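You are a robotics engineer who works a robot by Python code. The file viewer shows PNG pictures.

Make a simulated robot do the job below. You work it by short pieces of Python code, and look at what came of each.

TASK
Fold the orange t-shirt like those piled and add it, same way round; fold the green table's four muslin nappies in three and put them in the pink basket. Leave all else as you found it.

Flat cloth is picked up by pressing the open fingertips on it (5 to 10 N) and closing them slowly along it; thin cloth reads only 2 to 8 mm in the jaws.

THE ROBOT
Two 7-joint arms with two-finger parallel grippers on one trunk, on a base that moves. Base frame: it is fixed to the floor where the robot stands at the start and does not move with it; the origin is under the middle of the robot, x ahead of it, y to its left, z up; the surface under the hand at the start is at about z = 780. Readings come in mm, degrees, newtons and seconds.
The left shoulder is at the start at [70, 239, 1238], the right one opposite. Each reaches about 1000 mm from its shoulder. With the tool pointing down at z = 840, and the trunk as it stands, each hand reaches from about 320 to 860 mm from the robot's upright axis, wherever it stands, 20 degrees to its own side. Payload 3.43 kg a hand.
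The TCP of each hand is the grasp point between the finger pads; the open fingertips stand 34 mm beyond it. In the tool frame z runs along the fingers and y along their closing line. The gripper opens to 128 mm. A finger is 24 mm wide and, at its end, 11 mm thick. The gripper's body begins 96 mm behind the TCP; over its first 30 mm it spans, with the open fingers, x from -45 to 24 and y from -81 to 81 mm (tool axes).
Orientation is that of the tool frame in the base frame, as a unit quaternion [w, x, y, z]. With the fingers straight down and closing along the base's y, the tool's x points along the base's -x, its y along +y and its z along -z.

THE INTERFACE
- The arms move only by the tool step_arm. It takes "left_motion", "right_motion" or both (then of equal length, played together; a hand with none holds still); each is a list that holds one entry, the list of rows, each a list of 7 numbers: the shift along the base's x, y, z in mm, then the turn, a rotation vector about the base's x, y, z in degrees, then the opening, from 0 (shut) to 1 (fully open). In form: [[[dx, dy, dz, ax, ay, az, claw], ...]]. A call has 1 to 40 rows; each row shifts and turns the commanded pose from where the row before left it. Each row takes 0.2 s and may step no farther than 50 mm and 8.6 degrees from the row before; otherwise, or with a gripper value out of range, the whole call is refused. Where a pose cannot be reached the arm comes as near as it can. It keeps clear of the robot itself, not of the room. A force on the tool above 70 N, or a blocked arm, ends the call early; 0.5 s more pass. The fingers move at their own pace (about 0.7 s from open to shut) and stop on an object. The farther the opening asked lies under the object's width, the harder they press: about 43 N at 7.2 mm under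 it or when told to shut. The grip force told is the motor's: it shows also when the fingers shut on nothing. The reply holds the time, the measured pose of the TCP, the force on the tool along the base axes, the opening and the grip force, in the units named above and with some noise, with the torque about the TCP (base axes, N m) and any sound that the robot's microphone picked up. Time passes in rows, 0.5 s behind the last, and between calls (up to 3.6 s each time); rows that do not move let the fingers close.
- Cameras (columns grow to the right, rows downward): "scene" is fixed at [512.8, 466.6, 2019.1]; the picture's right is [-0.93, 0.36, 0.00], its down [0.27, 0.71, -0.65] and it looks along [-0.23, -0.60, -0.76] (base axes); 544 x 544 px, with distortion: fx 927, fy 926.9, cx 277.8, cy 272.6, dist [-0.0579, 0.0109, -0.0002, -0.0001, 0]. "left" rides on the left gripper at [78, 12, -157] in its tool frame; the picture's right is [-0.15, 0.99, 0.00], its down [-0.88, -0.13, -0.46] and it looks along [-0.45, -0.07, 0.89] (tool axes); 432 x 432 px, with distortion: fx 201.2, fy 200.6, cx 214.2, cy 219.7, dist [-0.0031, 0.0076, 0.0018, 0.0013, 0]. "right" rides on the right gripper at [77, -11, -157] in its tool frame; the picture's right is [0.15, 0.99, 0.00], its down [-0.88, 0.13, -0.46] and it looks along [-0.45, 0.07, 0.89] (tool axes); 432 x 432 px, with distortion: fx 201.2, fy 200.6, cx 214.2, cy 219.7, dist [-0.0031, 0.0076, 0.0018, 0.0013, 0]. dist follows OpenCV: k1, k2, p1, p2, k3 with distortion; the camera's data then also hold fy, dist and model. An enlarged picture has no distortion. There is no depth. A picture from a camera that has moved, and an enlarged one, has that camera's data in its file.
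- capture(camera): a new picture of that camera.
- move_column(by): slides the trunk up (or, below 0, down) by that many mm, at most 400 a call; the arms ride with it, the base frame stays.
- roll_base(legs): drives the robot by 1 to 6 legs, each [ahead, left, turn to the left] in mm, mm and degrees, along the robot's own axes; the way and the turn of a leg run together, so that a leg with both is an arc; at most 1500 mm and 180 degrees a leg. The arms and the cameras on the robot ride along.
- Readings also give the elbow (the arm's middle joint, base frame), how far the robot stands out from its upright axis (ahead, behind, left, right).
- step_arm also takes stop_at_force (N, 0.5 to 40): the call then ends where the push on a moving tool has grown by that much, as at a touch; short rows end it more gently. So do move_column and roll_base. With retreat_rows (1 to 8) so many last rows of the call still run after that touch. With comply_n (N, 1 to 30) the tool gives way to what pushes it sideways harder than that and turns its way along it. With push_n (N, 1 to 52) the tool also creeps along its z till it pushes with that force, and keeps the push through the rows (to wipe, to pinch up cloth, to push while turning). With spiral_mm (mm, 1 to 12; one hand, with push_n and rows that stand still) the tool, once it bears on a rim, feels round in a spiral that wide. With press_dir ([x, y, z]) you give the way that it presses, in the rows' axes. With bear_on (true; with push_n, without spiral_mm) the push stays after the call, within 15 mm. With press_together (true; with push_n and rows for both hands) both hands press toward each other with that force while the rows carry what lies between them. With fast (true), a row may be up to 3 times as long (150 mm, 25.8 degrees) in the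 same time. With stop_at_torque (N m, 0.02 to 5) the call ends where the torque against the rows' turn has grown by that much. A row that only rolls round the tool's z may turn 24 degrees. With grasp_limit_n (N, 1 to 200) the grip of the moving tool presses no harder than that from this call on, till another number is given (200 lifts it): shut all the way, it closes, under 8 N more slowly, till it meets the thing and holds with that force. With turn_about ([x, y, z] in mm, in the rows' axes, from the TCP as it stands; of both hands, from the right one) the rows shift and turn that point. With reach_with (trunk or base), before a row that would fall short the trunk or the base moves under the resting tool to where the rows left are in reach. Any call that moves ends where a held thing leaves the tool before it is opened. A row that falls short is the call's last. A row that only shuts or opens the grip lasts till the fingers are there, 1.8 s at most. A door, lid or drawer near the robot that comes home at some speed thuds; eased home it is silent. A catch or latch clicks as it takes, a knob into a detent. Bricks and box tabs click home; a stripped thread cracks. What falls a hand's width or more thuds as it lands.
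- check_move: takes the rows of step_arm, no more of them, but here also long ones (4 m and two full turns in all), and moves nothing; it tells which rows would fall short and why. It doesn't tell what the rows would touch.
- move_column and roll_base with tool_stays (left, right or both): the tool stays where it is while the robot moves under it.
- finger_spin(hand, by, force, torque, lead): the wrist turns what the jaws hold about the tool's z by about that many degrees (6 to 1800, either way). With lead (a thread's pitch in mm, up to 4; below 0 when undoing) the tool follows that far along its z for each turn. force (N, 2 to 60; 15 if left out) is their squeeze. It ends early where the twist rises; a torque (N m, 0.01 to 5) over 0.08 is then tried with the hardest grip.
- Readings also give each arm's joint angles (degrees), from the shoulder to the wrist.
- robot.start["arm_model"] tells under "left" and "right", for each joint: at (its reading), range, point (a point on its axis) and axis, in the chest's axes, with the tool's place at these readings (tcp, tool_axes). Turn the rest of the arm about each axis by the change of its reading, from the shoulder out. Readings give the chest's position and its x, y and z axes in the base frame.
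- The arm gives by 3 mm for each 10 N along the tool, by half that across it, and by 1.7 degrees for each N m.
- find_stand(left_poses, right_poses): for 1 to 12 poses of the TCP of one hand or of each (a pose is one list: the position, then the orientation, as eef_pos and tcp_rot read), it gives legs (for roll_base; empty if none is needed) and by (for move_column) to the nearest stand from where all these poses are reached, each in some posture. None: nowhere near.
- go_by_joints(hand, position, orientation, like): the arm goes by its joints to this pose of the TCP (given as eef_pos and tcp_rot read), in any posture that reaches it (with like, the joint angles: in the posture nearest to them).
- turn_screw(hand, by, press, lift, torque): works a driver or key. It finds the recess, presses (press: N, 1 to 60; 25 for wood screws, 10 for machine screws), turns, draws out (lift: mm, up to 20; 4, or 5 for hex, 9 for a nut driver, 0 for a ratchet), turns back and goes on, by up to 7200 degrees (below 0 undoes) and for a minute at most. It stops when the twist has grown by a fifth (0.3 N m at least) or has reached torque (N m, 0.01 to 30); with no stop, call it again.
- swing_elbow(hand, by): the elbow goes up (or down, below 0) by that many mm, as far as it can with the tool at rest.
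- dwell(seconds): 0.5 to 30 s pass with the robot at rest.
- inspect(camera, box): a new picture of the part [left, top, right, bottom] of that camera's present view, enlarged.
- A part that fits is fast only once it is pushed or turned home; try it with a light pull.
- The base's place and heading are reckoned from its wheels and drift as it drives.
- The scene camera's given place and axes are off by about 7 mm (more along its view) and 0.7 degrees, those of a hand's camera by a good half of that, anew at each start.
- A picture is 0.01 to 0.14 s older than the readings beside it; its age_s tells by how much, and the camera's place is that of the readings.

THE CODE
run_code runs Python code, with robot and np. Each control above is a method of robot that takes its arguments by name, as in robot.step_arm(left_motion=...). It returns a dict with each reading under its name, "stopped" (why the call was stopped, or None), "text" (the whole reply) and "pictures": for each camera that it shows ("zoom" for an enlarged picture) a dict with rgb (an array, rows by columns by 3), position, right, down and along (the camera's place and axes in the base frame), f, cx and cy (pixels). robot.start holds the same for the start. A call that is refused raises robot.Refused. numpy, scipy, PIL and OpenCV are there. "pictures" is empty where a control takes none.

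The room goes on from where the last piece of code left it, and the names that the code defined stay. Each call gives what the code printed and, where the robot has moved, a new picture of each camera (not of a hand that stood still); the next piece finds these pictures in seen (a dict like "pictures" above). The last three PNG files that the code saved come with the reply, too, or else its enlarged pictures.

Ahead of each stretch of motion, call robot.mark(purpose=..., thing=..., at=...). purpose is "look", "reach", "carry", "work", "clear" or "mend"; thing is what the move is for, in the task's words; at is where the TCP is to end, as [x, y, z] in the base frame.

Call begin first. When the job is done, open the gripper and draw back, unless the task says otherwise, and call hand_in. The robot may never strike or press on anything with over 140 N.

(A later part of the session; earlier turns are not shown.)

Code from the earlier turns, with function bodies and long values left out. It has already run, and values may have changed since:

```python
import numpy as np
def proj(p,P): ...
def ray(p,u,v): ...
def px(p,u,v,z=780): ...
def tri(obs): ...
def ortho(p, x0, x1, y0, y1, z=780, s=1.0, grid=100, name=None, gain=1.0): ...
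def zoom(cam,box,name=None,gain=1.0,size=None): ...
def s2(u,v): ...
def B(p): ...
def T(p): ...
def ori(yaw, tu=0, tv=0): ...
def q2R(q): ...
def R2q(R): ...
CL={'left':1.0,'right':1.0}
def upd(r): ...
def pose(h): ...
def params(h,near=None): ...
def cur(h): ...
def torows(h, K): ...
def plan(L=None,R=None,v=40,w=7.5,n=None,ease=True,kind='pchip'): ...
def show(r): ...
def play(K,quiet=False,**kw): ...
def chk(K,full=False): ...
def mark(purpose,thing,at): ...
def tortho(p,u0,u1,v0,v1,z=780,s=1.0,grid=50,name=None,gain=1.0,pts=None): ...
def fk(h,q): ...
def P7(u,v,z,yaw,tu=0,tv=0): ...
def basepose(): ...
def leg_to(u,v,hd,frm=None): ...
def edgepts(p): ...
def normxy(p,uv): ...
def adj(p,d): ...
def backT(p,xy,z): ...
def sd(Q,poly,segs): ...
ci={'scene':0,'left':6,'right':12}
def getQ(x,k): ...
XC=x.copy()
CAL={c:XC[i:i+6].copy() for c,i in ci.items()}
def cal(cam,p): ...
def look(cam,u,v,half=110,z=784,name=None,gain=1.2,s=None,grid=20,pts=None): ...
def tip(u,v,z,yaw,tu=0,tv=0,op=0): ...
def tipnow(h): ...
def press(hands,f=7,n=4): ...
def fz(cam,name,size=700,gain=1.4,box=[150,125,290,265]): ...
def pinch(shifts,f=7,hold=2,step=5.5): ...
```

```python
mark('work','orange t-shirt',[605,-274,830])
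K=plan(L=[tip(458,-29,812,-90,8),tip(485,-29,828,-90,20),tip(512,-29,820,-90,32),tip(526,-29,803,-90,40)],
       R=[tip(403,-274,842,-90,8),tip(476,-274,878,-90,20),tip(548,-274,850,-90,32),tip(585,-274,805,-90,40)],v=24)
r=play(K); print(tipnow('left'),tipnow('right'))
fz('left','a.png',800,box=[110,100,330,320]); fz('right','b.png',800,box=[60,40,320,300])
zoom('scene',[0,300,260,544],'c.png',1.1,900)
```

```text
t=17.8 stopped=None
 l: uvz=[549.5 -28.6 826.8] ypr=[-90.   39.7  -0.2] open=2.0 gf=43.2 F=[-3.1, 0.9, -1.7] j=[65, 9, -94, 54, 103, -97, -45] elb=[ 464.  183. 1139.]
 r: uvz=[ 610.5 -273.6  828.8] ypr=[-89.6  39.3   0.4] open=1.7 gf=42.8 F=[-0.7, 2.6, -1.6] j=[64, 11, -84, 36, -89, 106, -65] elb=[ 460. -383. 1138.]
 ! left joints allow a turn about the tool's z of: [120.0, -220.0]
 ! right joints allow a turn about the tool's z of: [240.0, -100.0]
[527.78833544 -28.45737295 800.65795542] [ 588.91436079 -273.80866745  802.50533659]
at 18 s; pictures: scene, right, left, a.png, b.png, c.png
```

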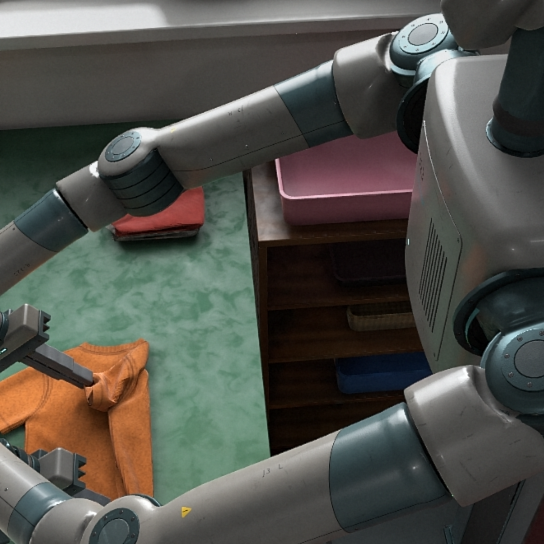

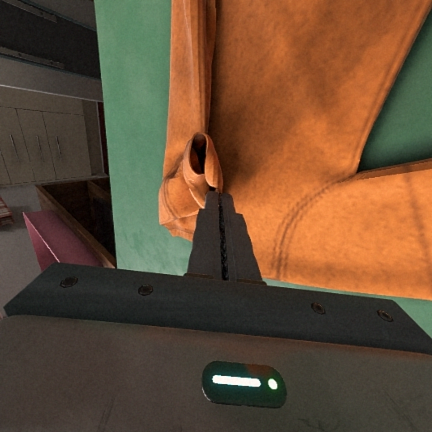

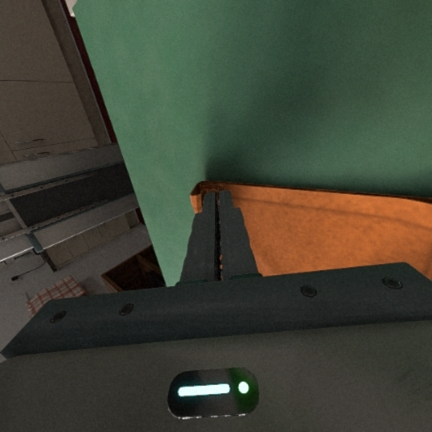

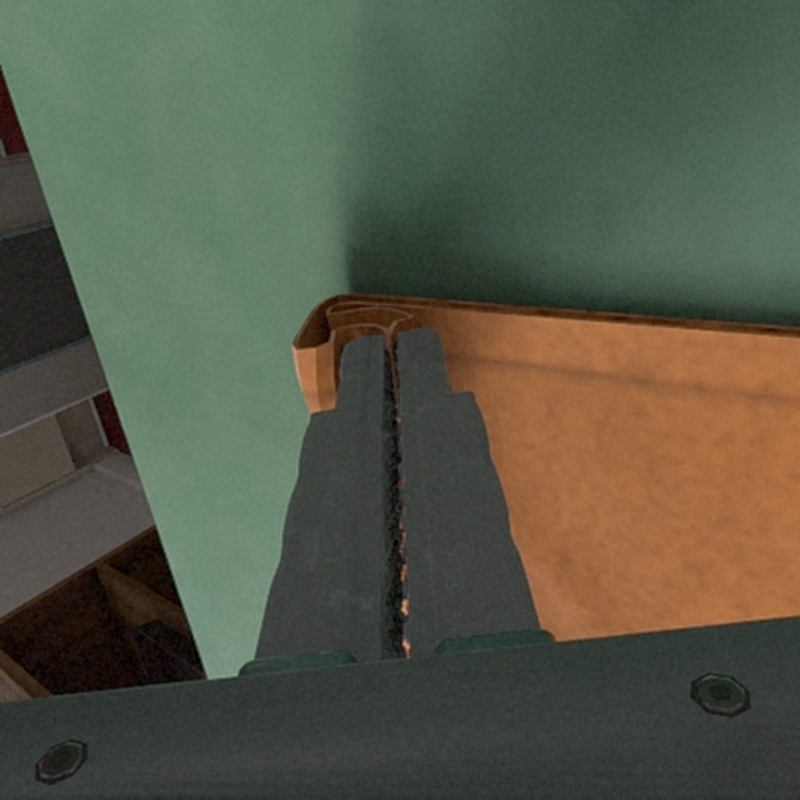

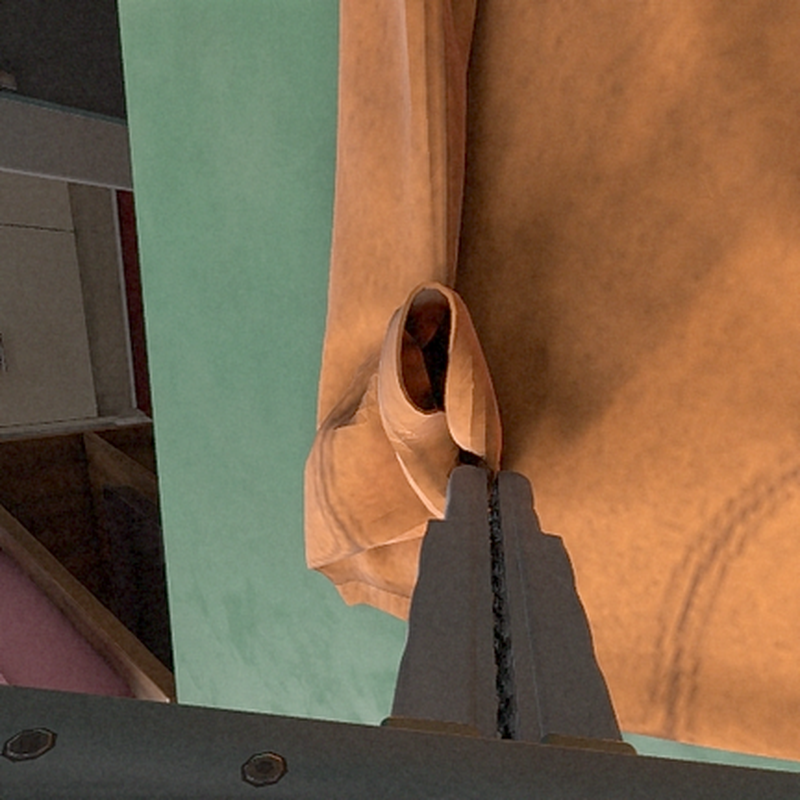

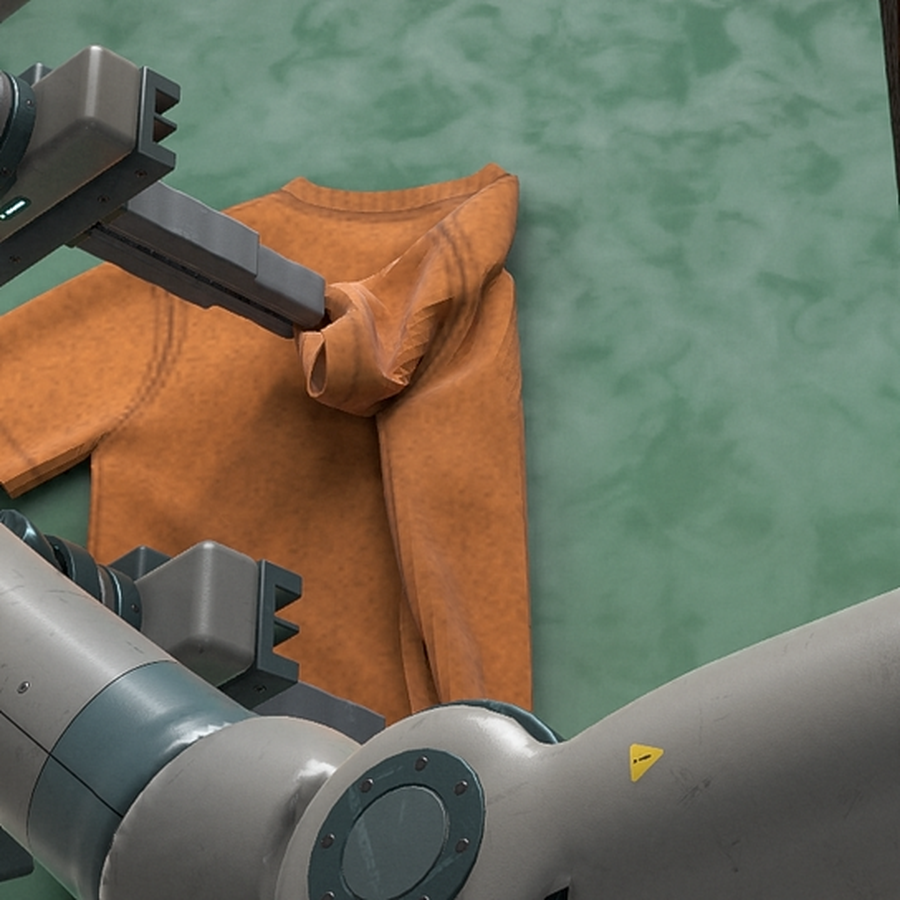

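```python
look('scene',560,-190,210,z=787,name='a.png',grid=50,gain=1.1)
look('left',560,-50,130,z=785,name='b.png')
```

```text
at 18 s; pictures: a.png, b.png
```

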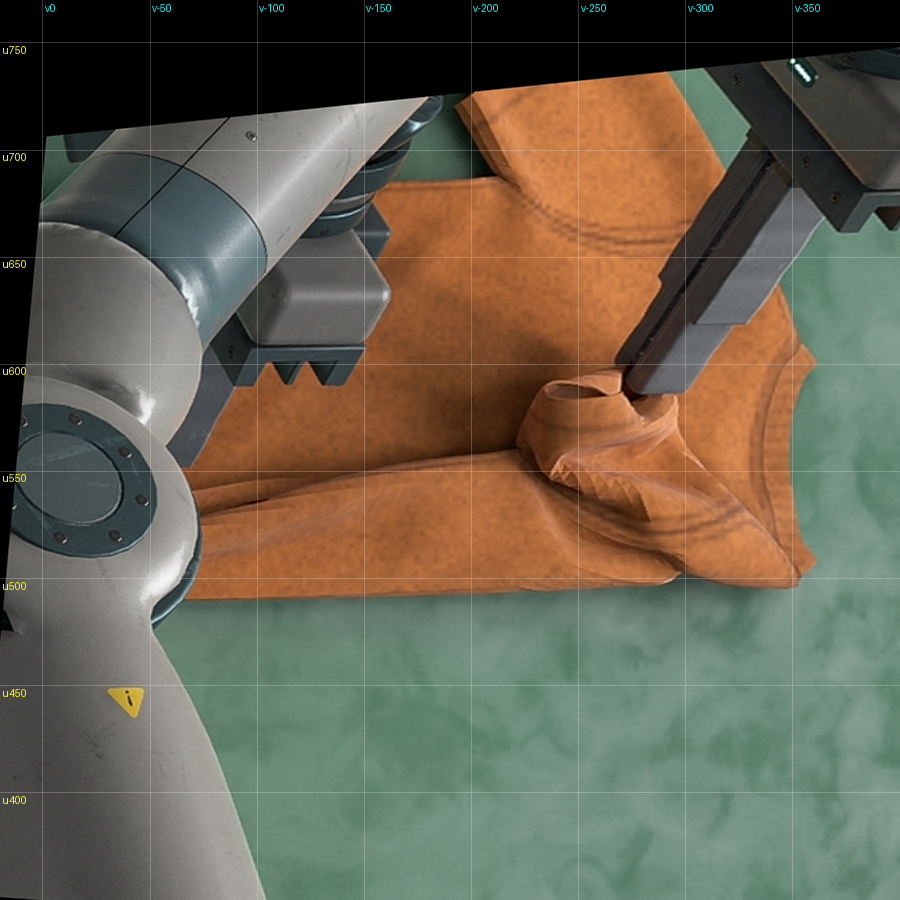

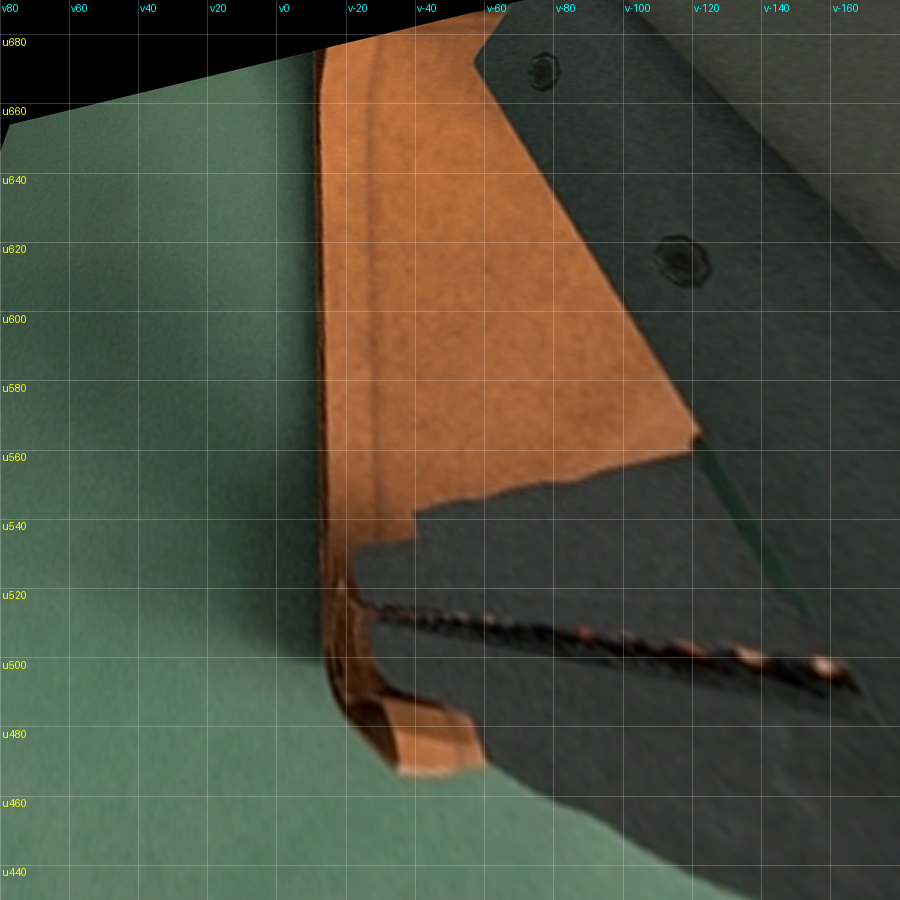

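```python
mark('work','orange t-shirt',[592,-274,830])
K=plan(L=[tip(522,-28.5,802,-90,40)],R=[tip(570,-274,804,-90,40)],v=10)
r=play(K,quiet=True)
mark('clear','orange t-shirt',[640,-274,870])
K=plan(L=[tip(524,-28.5,803,-90,40,0,18),tip(552,-28.5,820,-90,38,0,22),tip(600,-28,850,-90,22,0,30),tip(668,-27,856,-90,0,0,32)],
       R=[tip(572,-274,805,-90,40,0,18),tip(606,-274,824,-90,38,0,22),tip(665,-272,855,-90,20,0,30),tip(742,-268,856,-90,0,0,32)],v=30)
K={h:np.vstack([np.array([[*cur(h)[:6],18]]*2),K[h][1:]]) for h in K}
chk(K)
```

```text
check 11 rows: every row is in reach
at 19 s; pictures: scene, right, left
```

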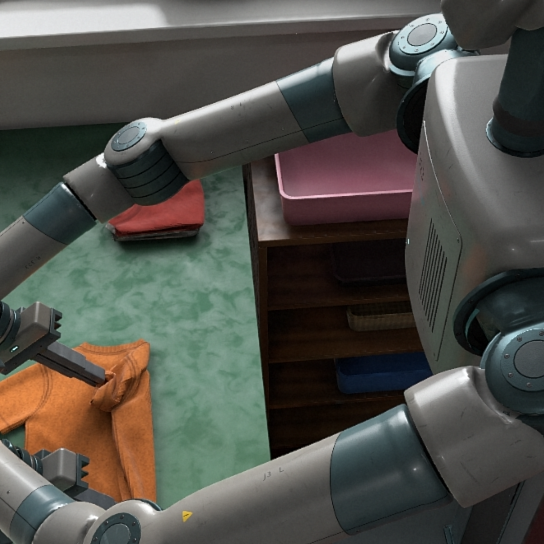

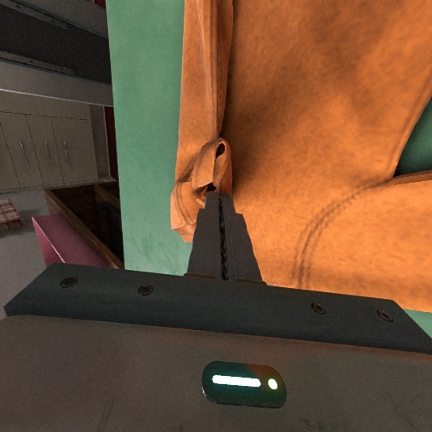

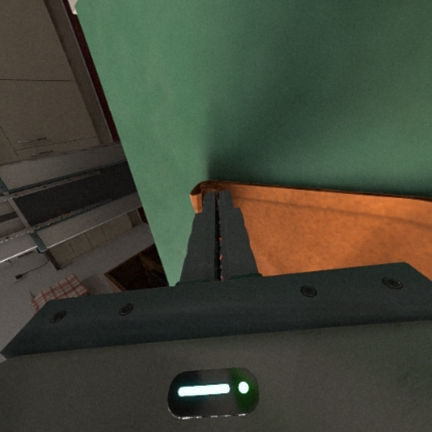

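```python
KL=[tip(525,-28.5,802,-90,40),tip(527,-28.5,802,-90,40),tip(528,-28.5,803,-90,40,0,18),tip(529,-28.5,803,-90,40,0,18),tip(531,-28.5,804,-90,40,0,18),tip(540,-28.5,810,-90,40,0,18),tip(556,-28.5,821,-90,37,0,22),tip(578,-28,836,-90,30,0,26),tip(603,-28,848,-90,22.5,0,30),tip(628,-27,854,-90,15,0,34),tip(650,-27,856,-90,8,0,34),tip(663,-27,856,-90,3,0,34),tip(668,-27,856,-90,0,0,34)]
KR=[tip(579,-274,804,-90,40),tip(586,-274,804,-90,40),tip(588,-274,805,-90,40,0,18),tip(589,-274,805,-90,40,0,18),tip(591,-274,806,-90,40,0,18),tip(602,-274,812,-90,40,0,18),tip(620,-274,823,-90,37,0,22),tip(644,-273,838,-90,30,0,26),tip(671,-272,850,-90,22.5,0,30),tip(698,-270,855,-90,15,0,34),tip(722,-269,856,-90,8,0,34),tip(736,-268,856,-90,3,0,34),tip(742,-268,856,-90,0,0,34)]
r=play({'left':np.array(KL),'right':np.array(KR)})
look('left',590,-40,140,z=786,name='a.png'); look('right',640,-230,190,z=786,name='b.png'); look('scene',560,-190,210,z=787,name='c.png',grid=50,gain=1.1)
```

```text
t=22.8 stopped=None
 l: uvz=[668.  -26.7 890.7] ypr=[-90.   -0.1  -0.1] open=34.0 gf=0.1 F=[-1.0, 0.1, 0.6] j=[77, 18, -98, 78, 79, -76, -28] elb=[ 482.  246. 1219.]
 r: uvz=[ 741.6 -267.7  889.6] ypr=[-89.8  -0.3   0.2] open=33.7 gf=0.1 F=[-0.1, 0.1, -0.2] j=[72, 21, -85, 62, -105, 80, -49] elb=[ 465. -460. 1193.]
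 ! left joints allow a turn about the tool's z of: [140.0, -240.0]
 ! right joints allow a turn about the tool's z of: [230.0, -120.0]
at 23 s; pictures: scene, right, left, a.png, b.png, c.png
```

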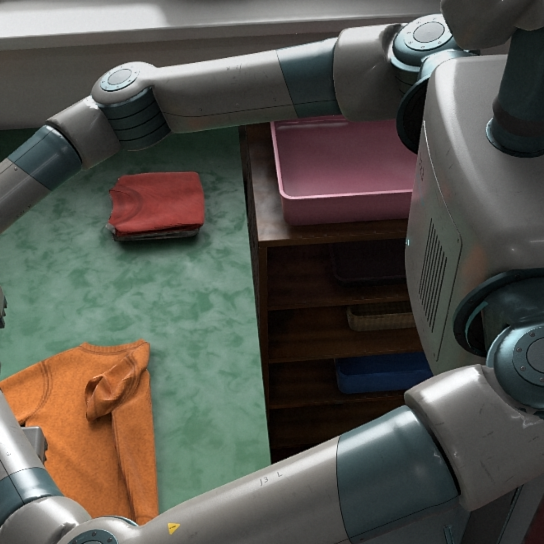

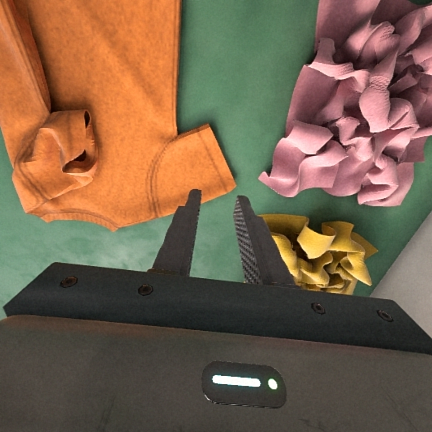

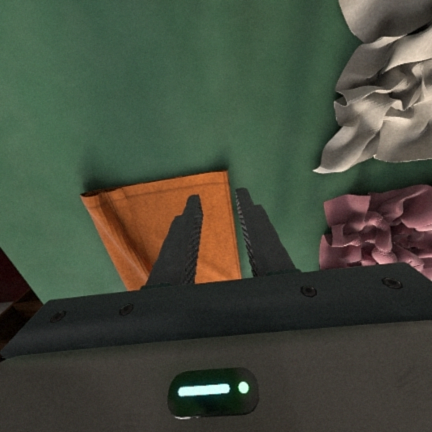

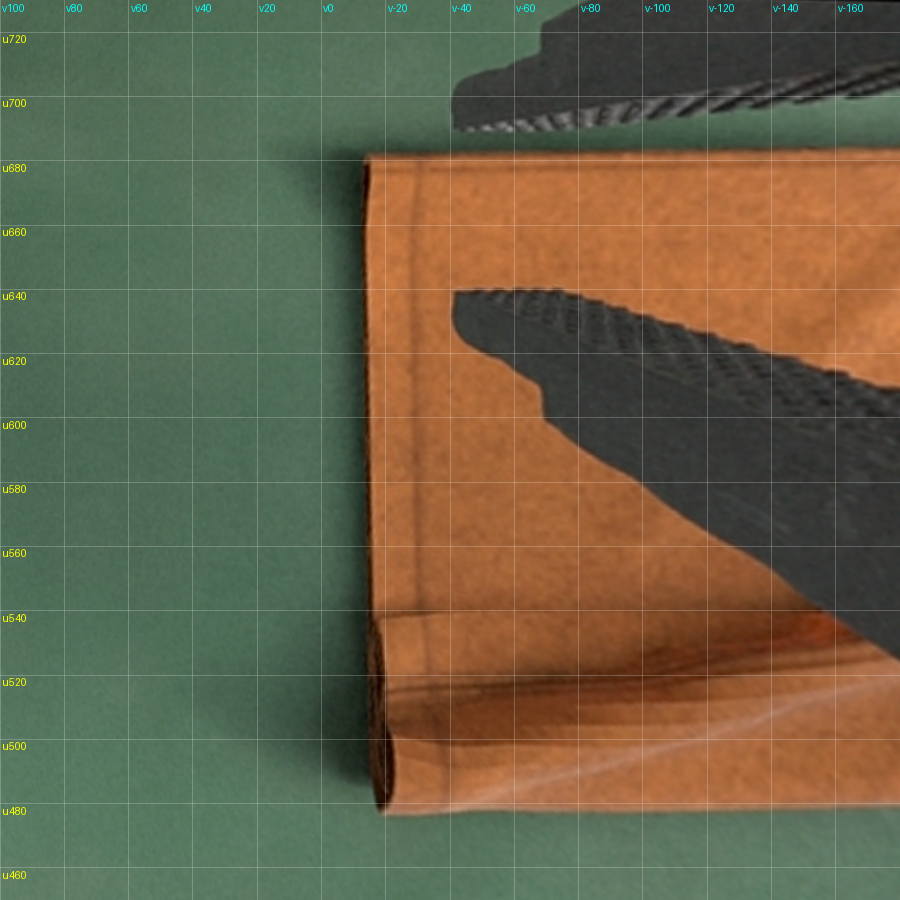

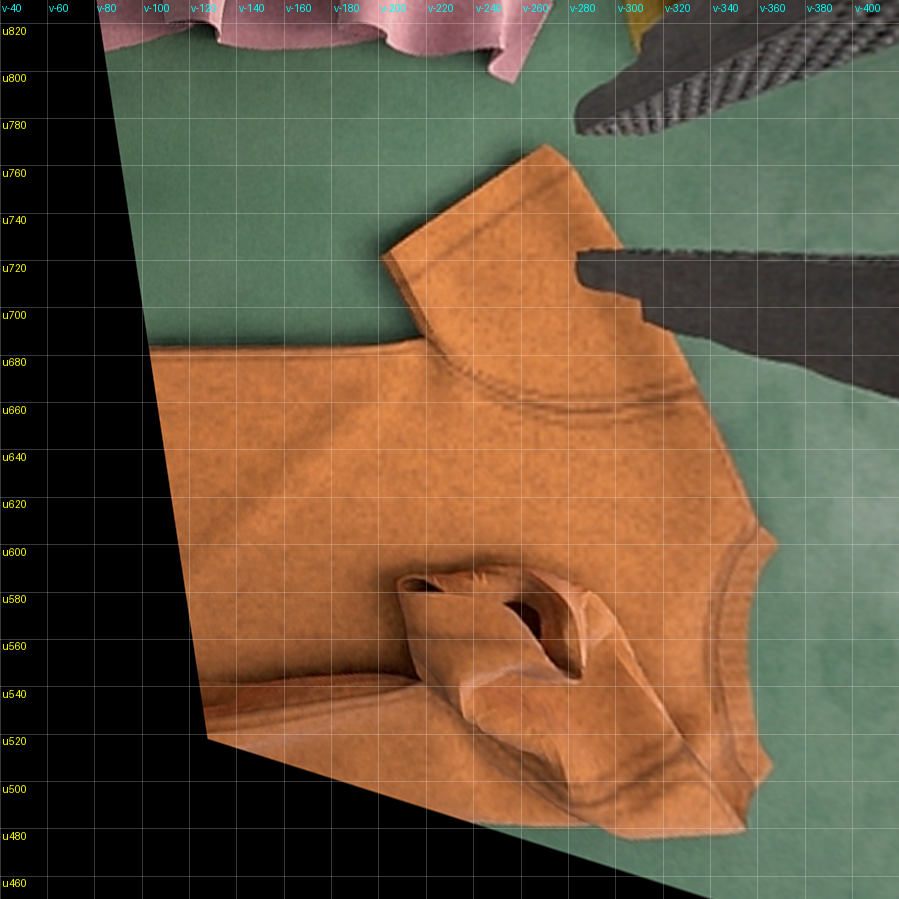

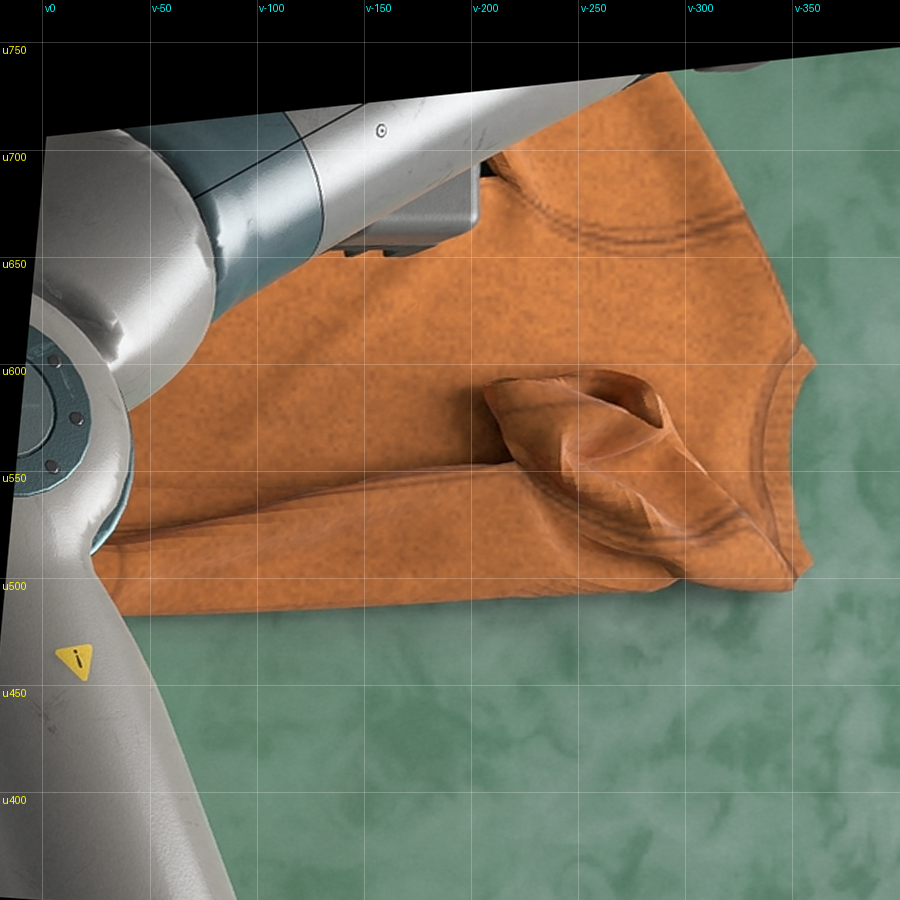

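```python
zoom('right',[0,90,140,230],'a.png',1.1,900)
zoom('scene',[70,335,170,435],'b.png',1.1,900)
zoom('left',[70,165,150,245],'c.png',1.5,900)
```

```text
at 23 s; pictures: a.png, b.png, c.png
```

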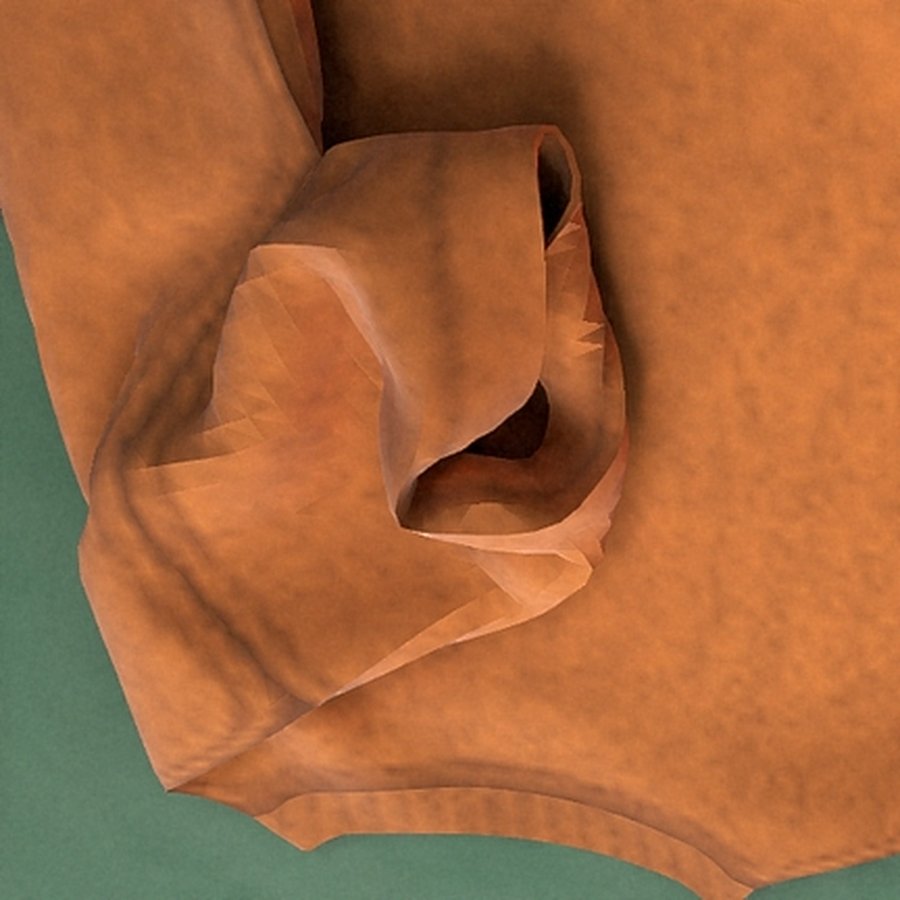

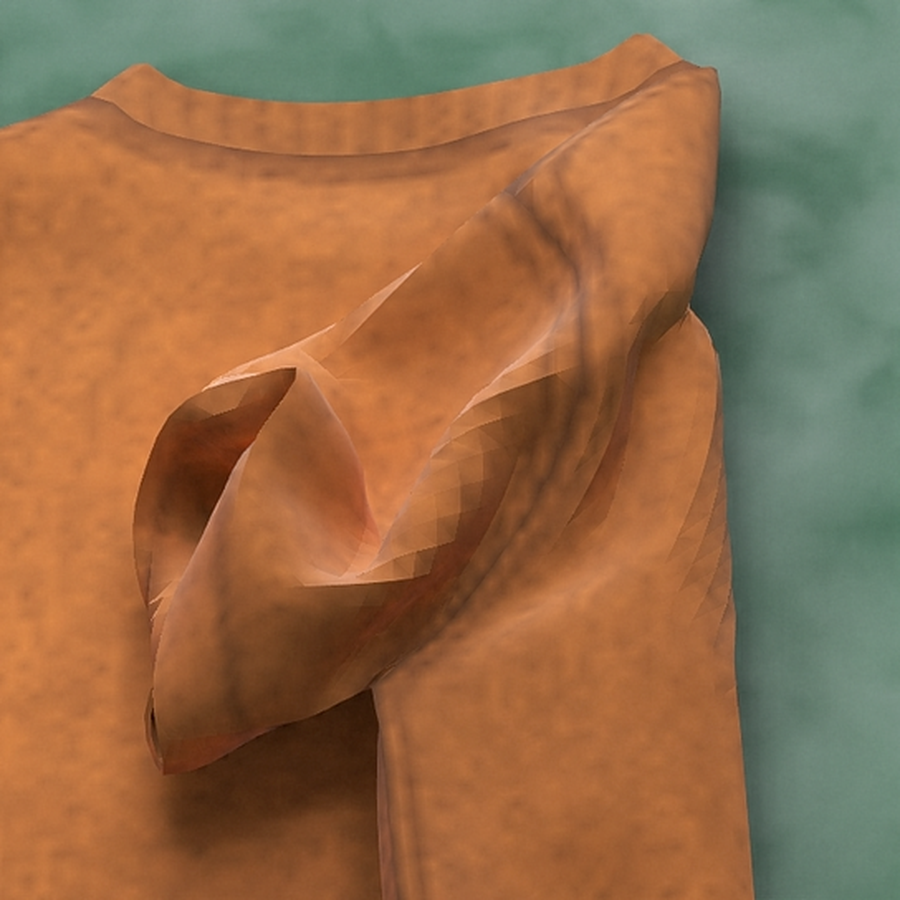

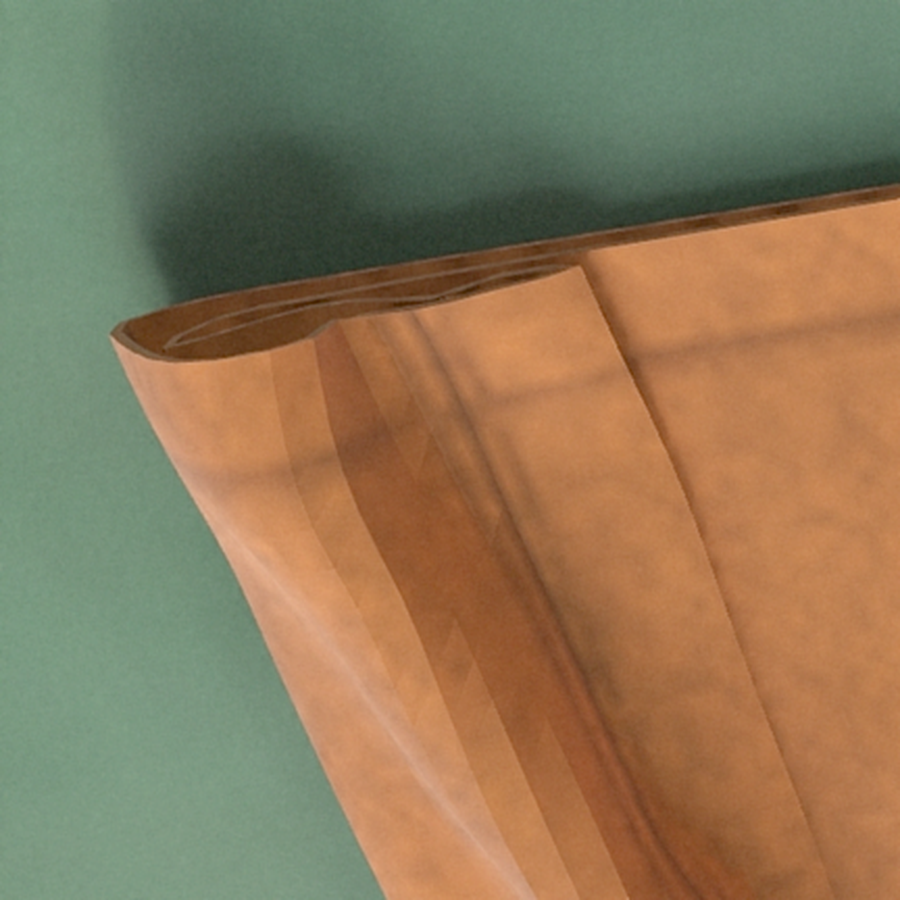

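```python
za=cal('right',zoom('right',[0,90,140,230])); zb=cal('scene',zoom('scene',[70,335,170,435]))
def zz(p,u,v,size=900): k=p['rgb'].shape[1]/size; return (p,(u+.5)*k-.5,(v+.5)*k-.5)
for a,b in [((400,526),(297,368)),((168,790),(717,70)),((323,152),(372,688)),((545,127),(163,772)),((305,849),(643,35)),((258,247),(370,578))]:
    X,e=tri([zz(za,*a),zz(zb,*b)]); print(T(X).round(1),e)
```

```text
[ 564.7 -273.1  813.3] [array([ 3.6, -6.1]), array([ 2.7, -8.6])]
[ 493.  -344.7  797.2] [array([ 2.3, -6. ]), array([ 0.6, -8.9])]
[ 552.1 -215.3  796.5] [array([ 3.6, -4.4]), array([ 3.4, -6.3])]
[ 587.9 -205.6  791.1] [array([ 5.5, -5.7]), array([ 5.7, -8.5])]
[ 508.1 -363.5  784.9] [array([ 1.9, -5.6]), array([ 0.4, -8.8])]
[ 550.5 -228.8  812.2] [array([ 5.4, -7.3]), array([  4.4, -10.1])]
at 23 s; pictures: 064_zoom.png, 065_zoom.png
```

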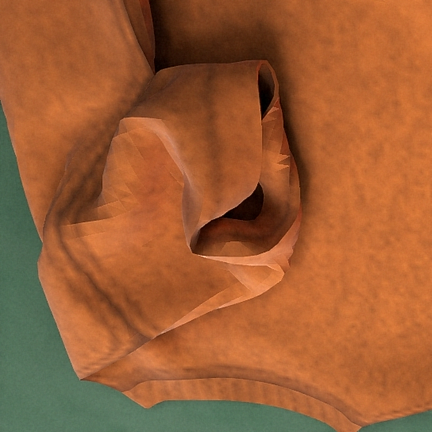

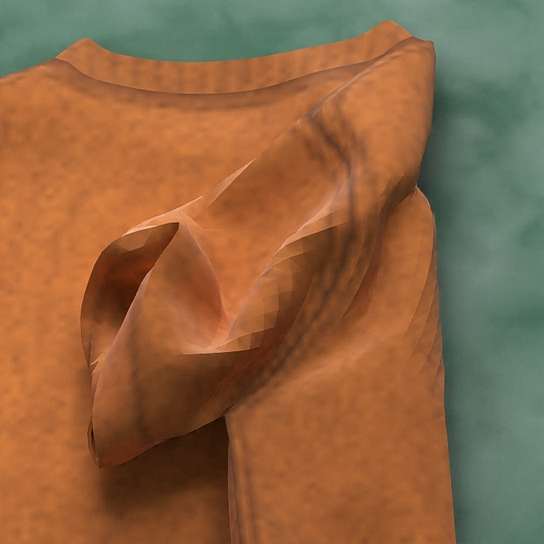

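```python
mark('mend','orange t-shirt',[620,-258,826])
K=plan(R=[tip(620,-282,850,-90,0,0,14),tip(540,-285,830,-90,0,0,0),tip(532,-282,800,-90,0,0,0)],v=35)
r=play(K,quiet=True)
K=plan(R=[tip(560,-274,794,-90),tip(612,-260,791,-90),tip(645,-258,812,-90,0,0,10),tip(700,-266,835,-90,0,0,34),tip(750,-270,830,-90,0,0,34)],v=22)
r=play(K)
look('right',640,-230,190,z=786,name='b.png'); zoom('scene',[40,320,180,460],'c.png',1.1,900)
```

```text
t=27.9 stopped=None
 l: uvz=[667.7 -26.4 890.5] ypr=[-90.   -0.2  -0. ] open=34.0 gf=0.1 F=[-1.0, -0.2, 0.2] j=[76, 18, -98, 78, 79, -76, -28] elb=[ 482.  246. 1219.]
 r: uvz=[ 750.4 -269.8  863.7] ypr=[-89.9   0.   -0.2] open=34.3 gf=0.1 F=[-0.3, 0.2, 0.0] j=[70, 19, -85, 56, -105, 78, -53] elb=[ 465. -444. 1180.]
 ! right joints allow a turn about the tool's z of: [230.0, -120.0]
at 28 s; pictures: scene, right, b.png, c.png
```

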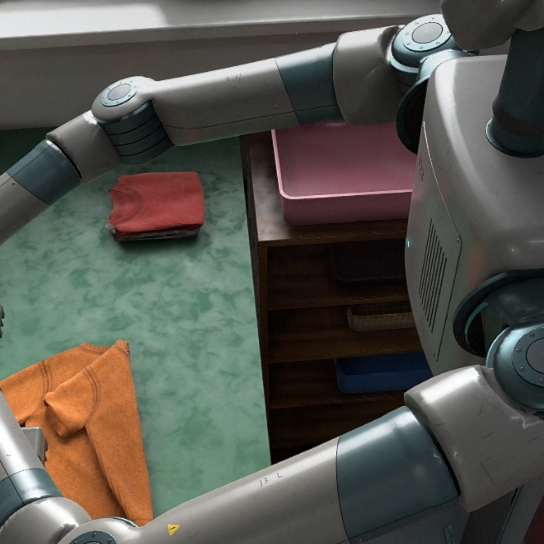

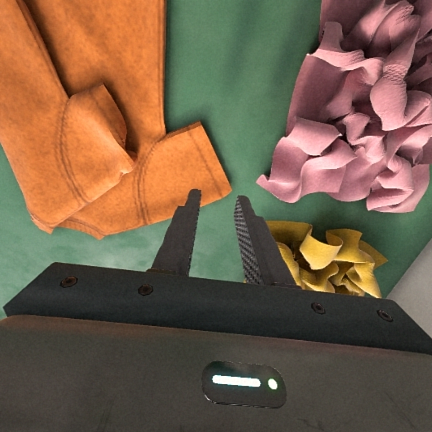

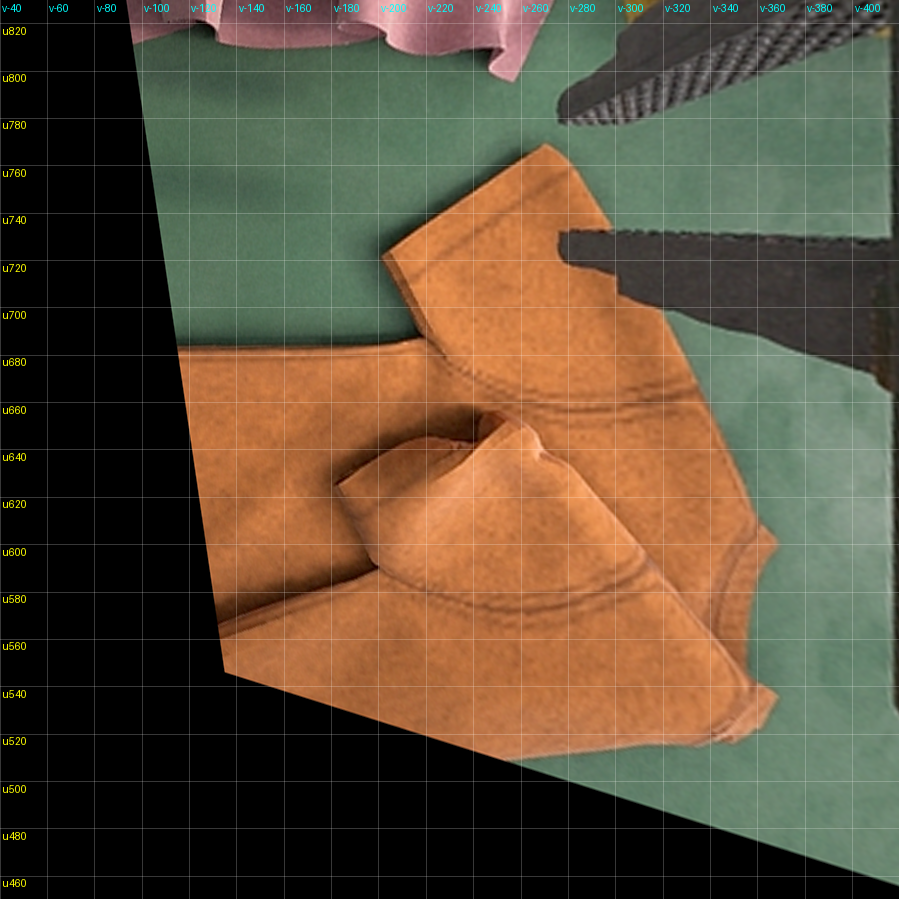

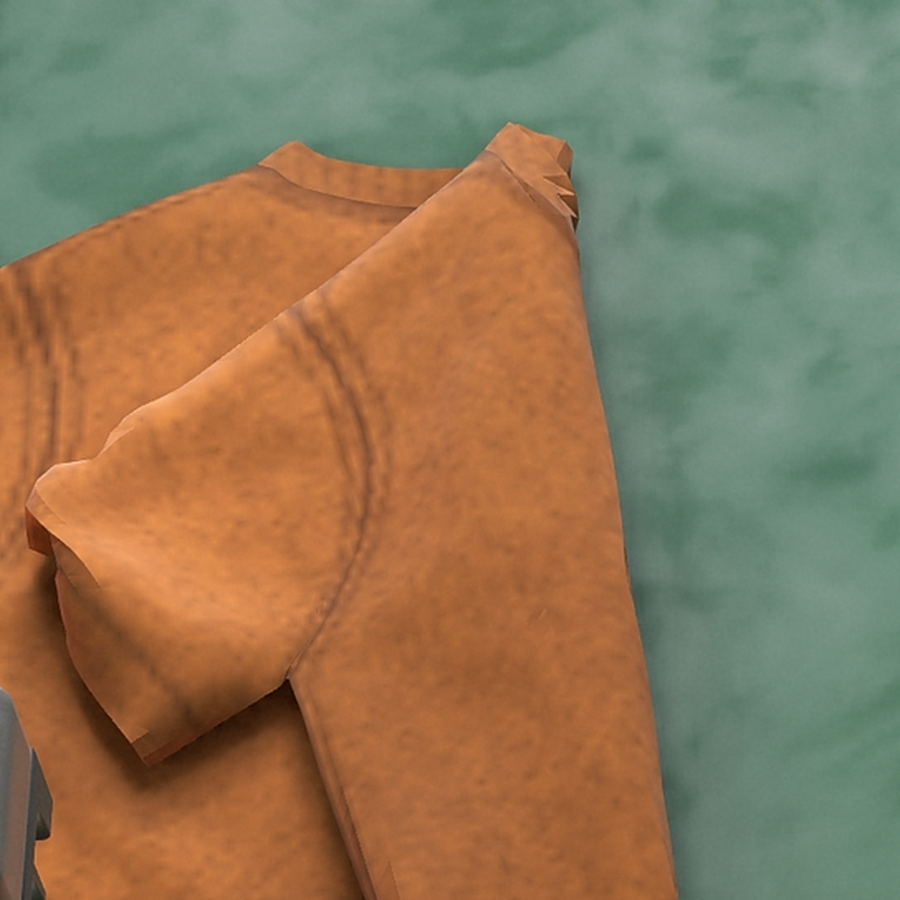

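```python
za=cal('right',zoom('right',[70,100,160,190],'a.png',1.1,900)); zb=cal('scene',zoom('scene',[20,365,110,455],'b.png',1.2,900))
look('scene',560,-190,210,z=787,name='c.png',grid=50,gain=1.1)
```

```text
at 28 s; pictures: a.png, b.png, c.png
```

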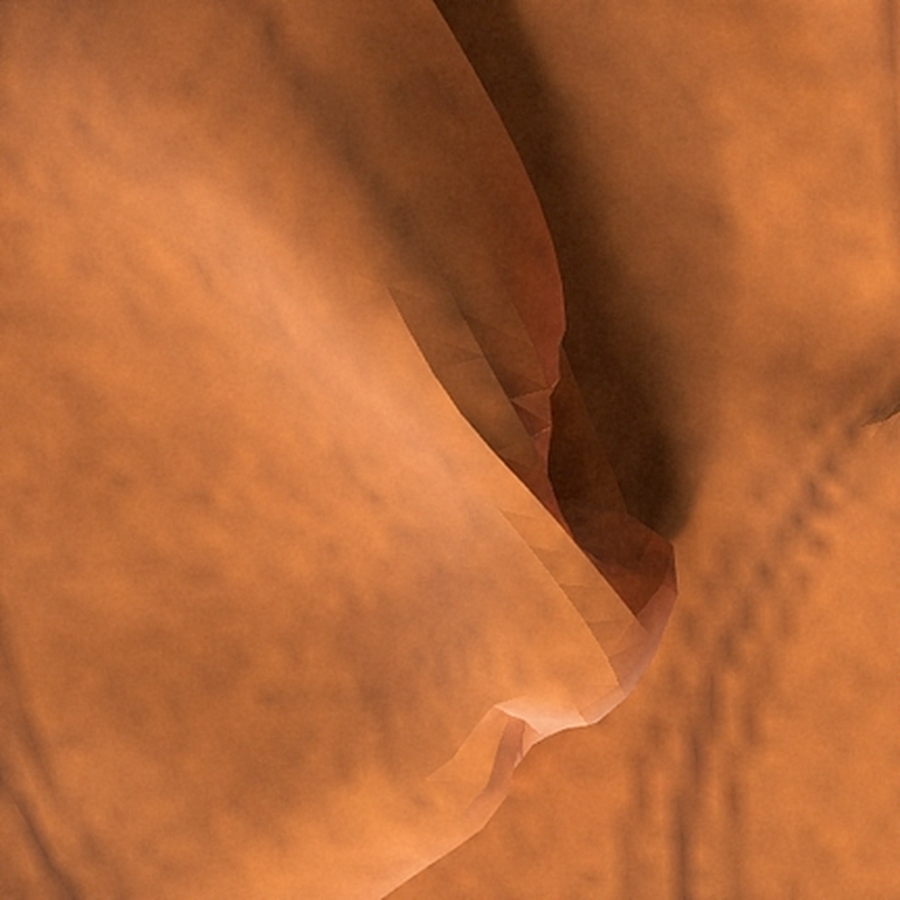

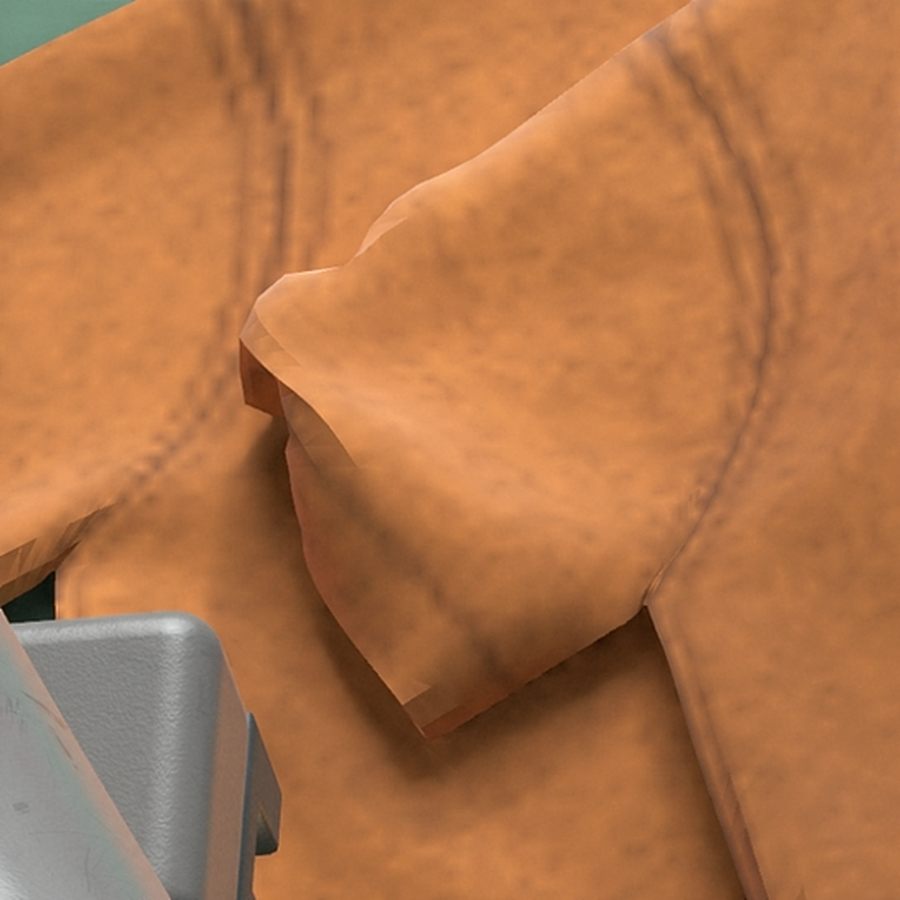

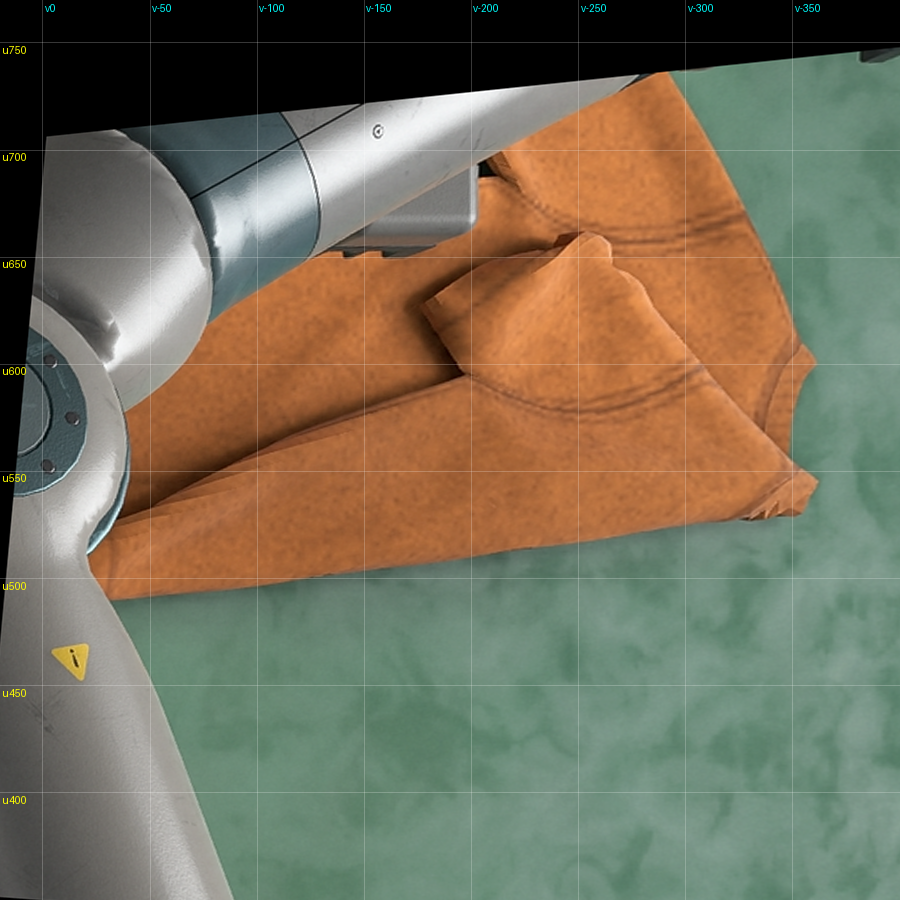

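```python
for a,b in [((590,724),(285,274)),((674,545),(245,403)),((677,590),(240,340)),((498,706),(350,262)),((487,825),(412,190))]:
    X,e=tri([zz(za,*a),zz(zb,*b)]); print(T(X).round(1),e)
```

```text
[ 652.5 -261.4  796. ] [array([ 7.4, -9.9]), array([ 5.2, -9.8])]
[ 659.1 -242.9  786.9] [array([ 7.1, -7.6]), array([ 5.5, -7.8])]
[ 660.2 -248.   794. ] [array([ 0.5, -0.8]), array([ 0.6, -0.6])]
[ 642.3 -261.2  797.2] [array([ 5.4, -7.4]), array([ 3.7, -7.3])]
[ 635.6 -279.4  788.5] [array([ 2.4, -3.9]), array([ 1.8, -3.9])]
at 28 s; pictures: none, as the robot has not moved
```

```python
mark('mend','orange t-shirt',[648,-256,819])
K=plan(R=[tip(672,-258,818,-90,0,0,36),tip(650,-256,785,-90,0,0,36)],v=25)
r=play(K,quiet=True)
c=cur('right')
K={'right':np.array([tip(650-9*s,-256,785,-90,0,0,36*(1-s)) for s in list(np.arange(1,7)/6)+[1,1]])}
r=play(K); print(tipnow('right'))
fz('right','b.png',800,box=[110,100,310,300])
```

```text
t=31.1 stopped=None
 l: uvz=[667.7 -26.6 890.5] ypr=[-90.   0.  -0.] open=34.0 gf=0.0 F=[-1.1, 0.0, 0.3] j=[76, 18, -98, 78, 79, -76, -28] elb=[ 482.  246. 1218.]
 r: uvz=[ 641.4 -255.2  819.7] ypr=[-89.9   0.   -0.2] open=2.4 gf=42.8 F=[0.7, 0.0, 0.9] j=[64, 28, -88, 82, -112, 77, -34] elb=[ 428. -507. 1148.]
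 ! right joints allow a turn about the tool's z of: [240.0, -140.0]
[ 641.34861181 -255.13174287  785.70013605]
at 31 s; pictures: scene, right, b.png
```

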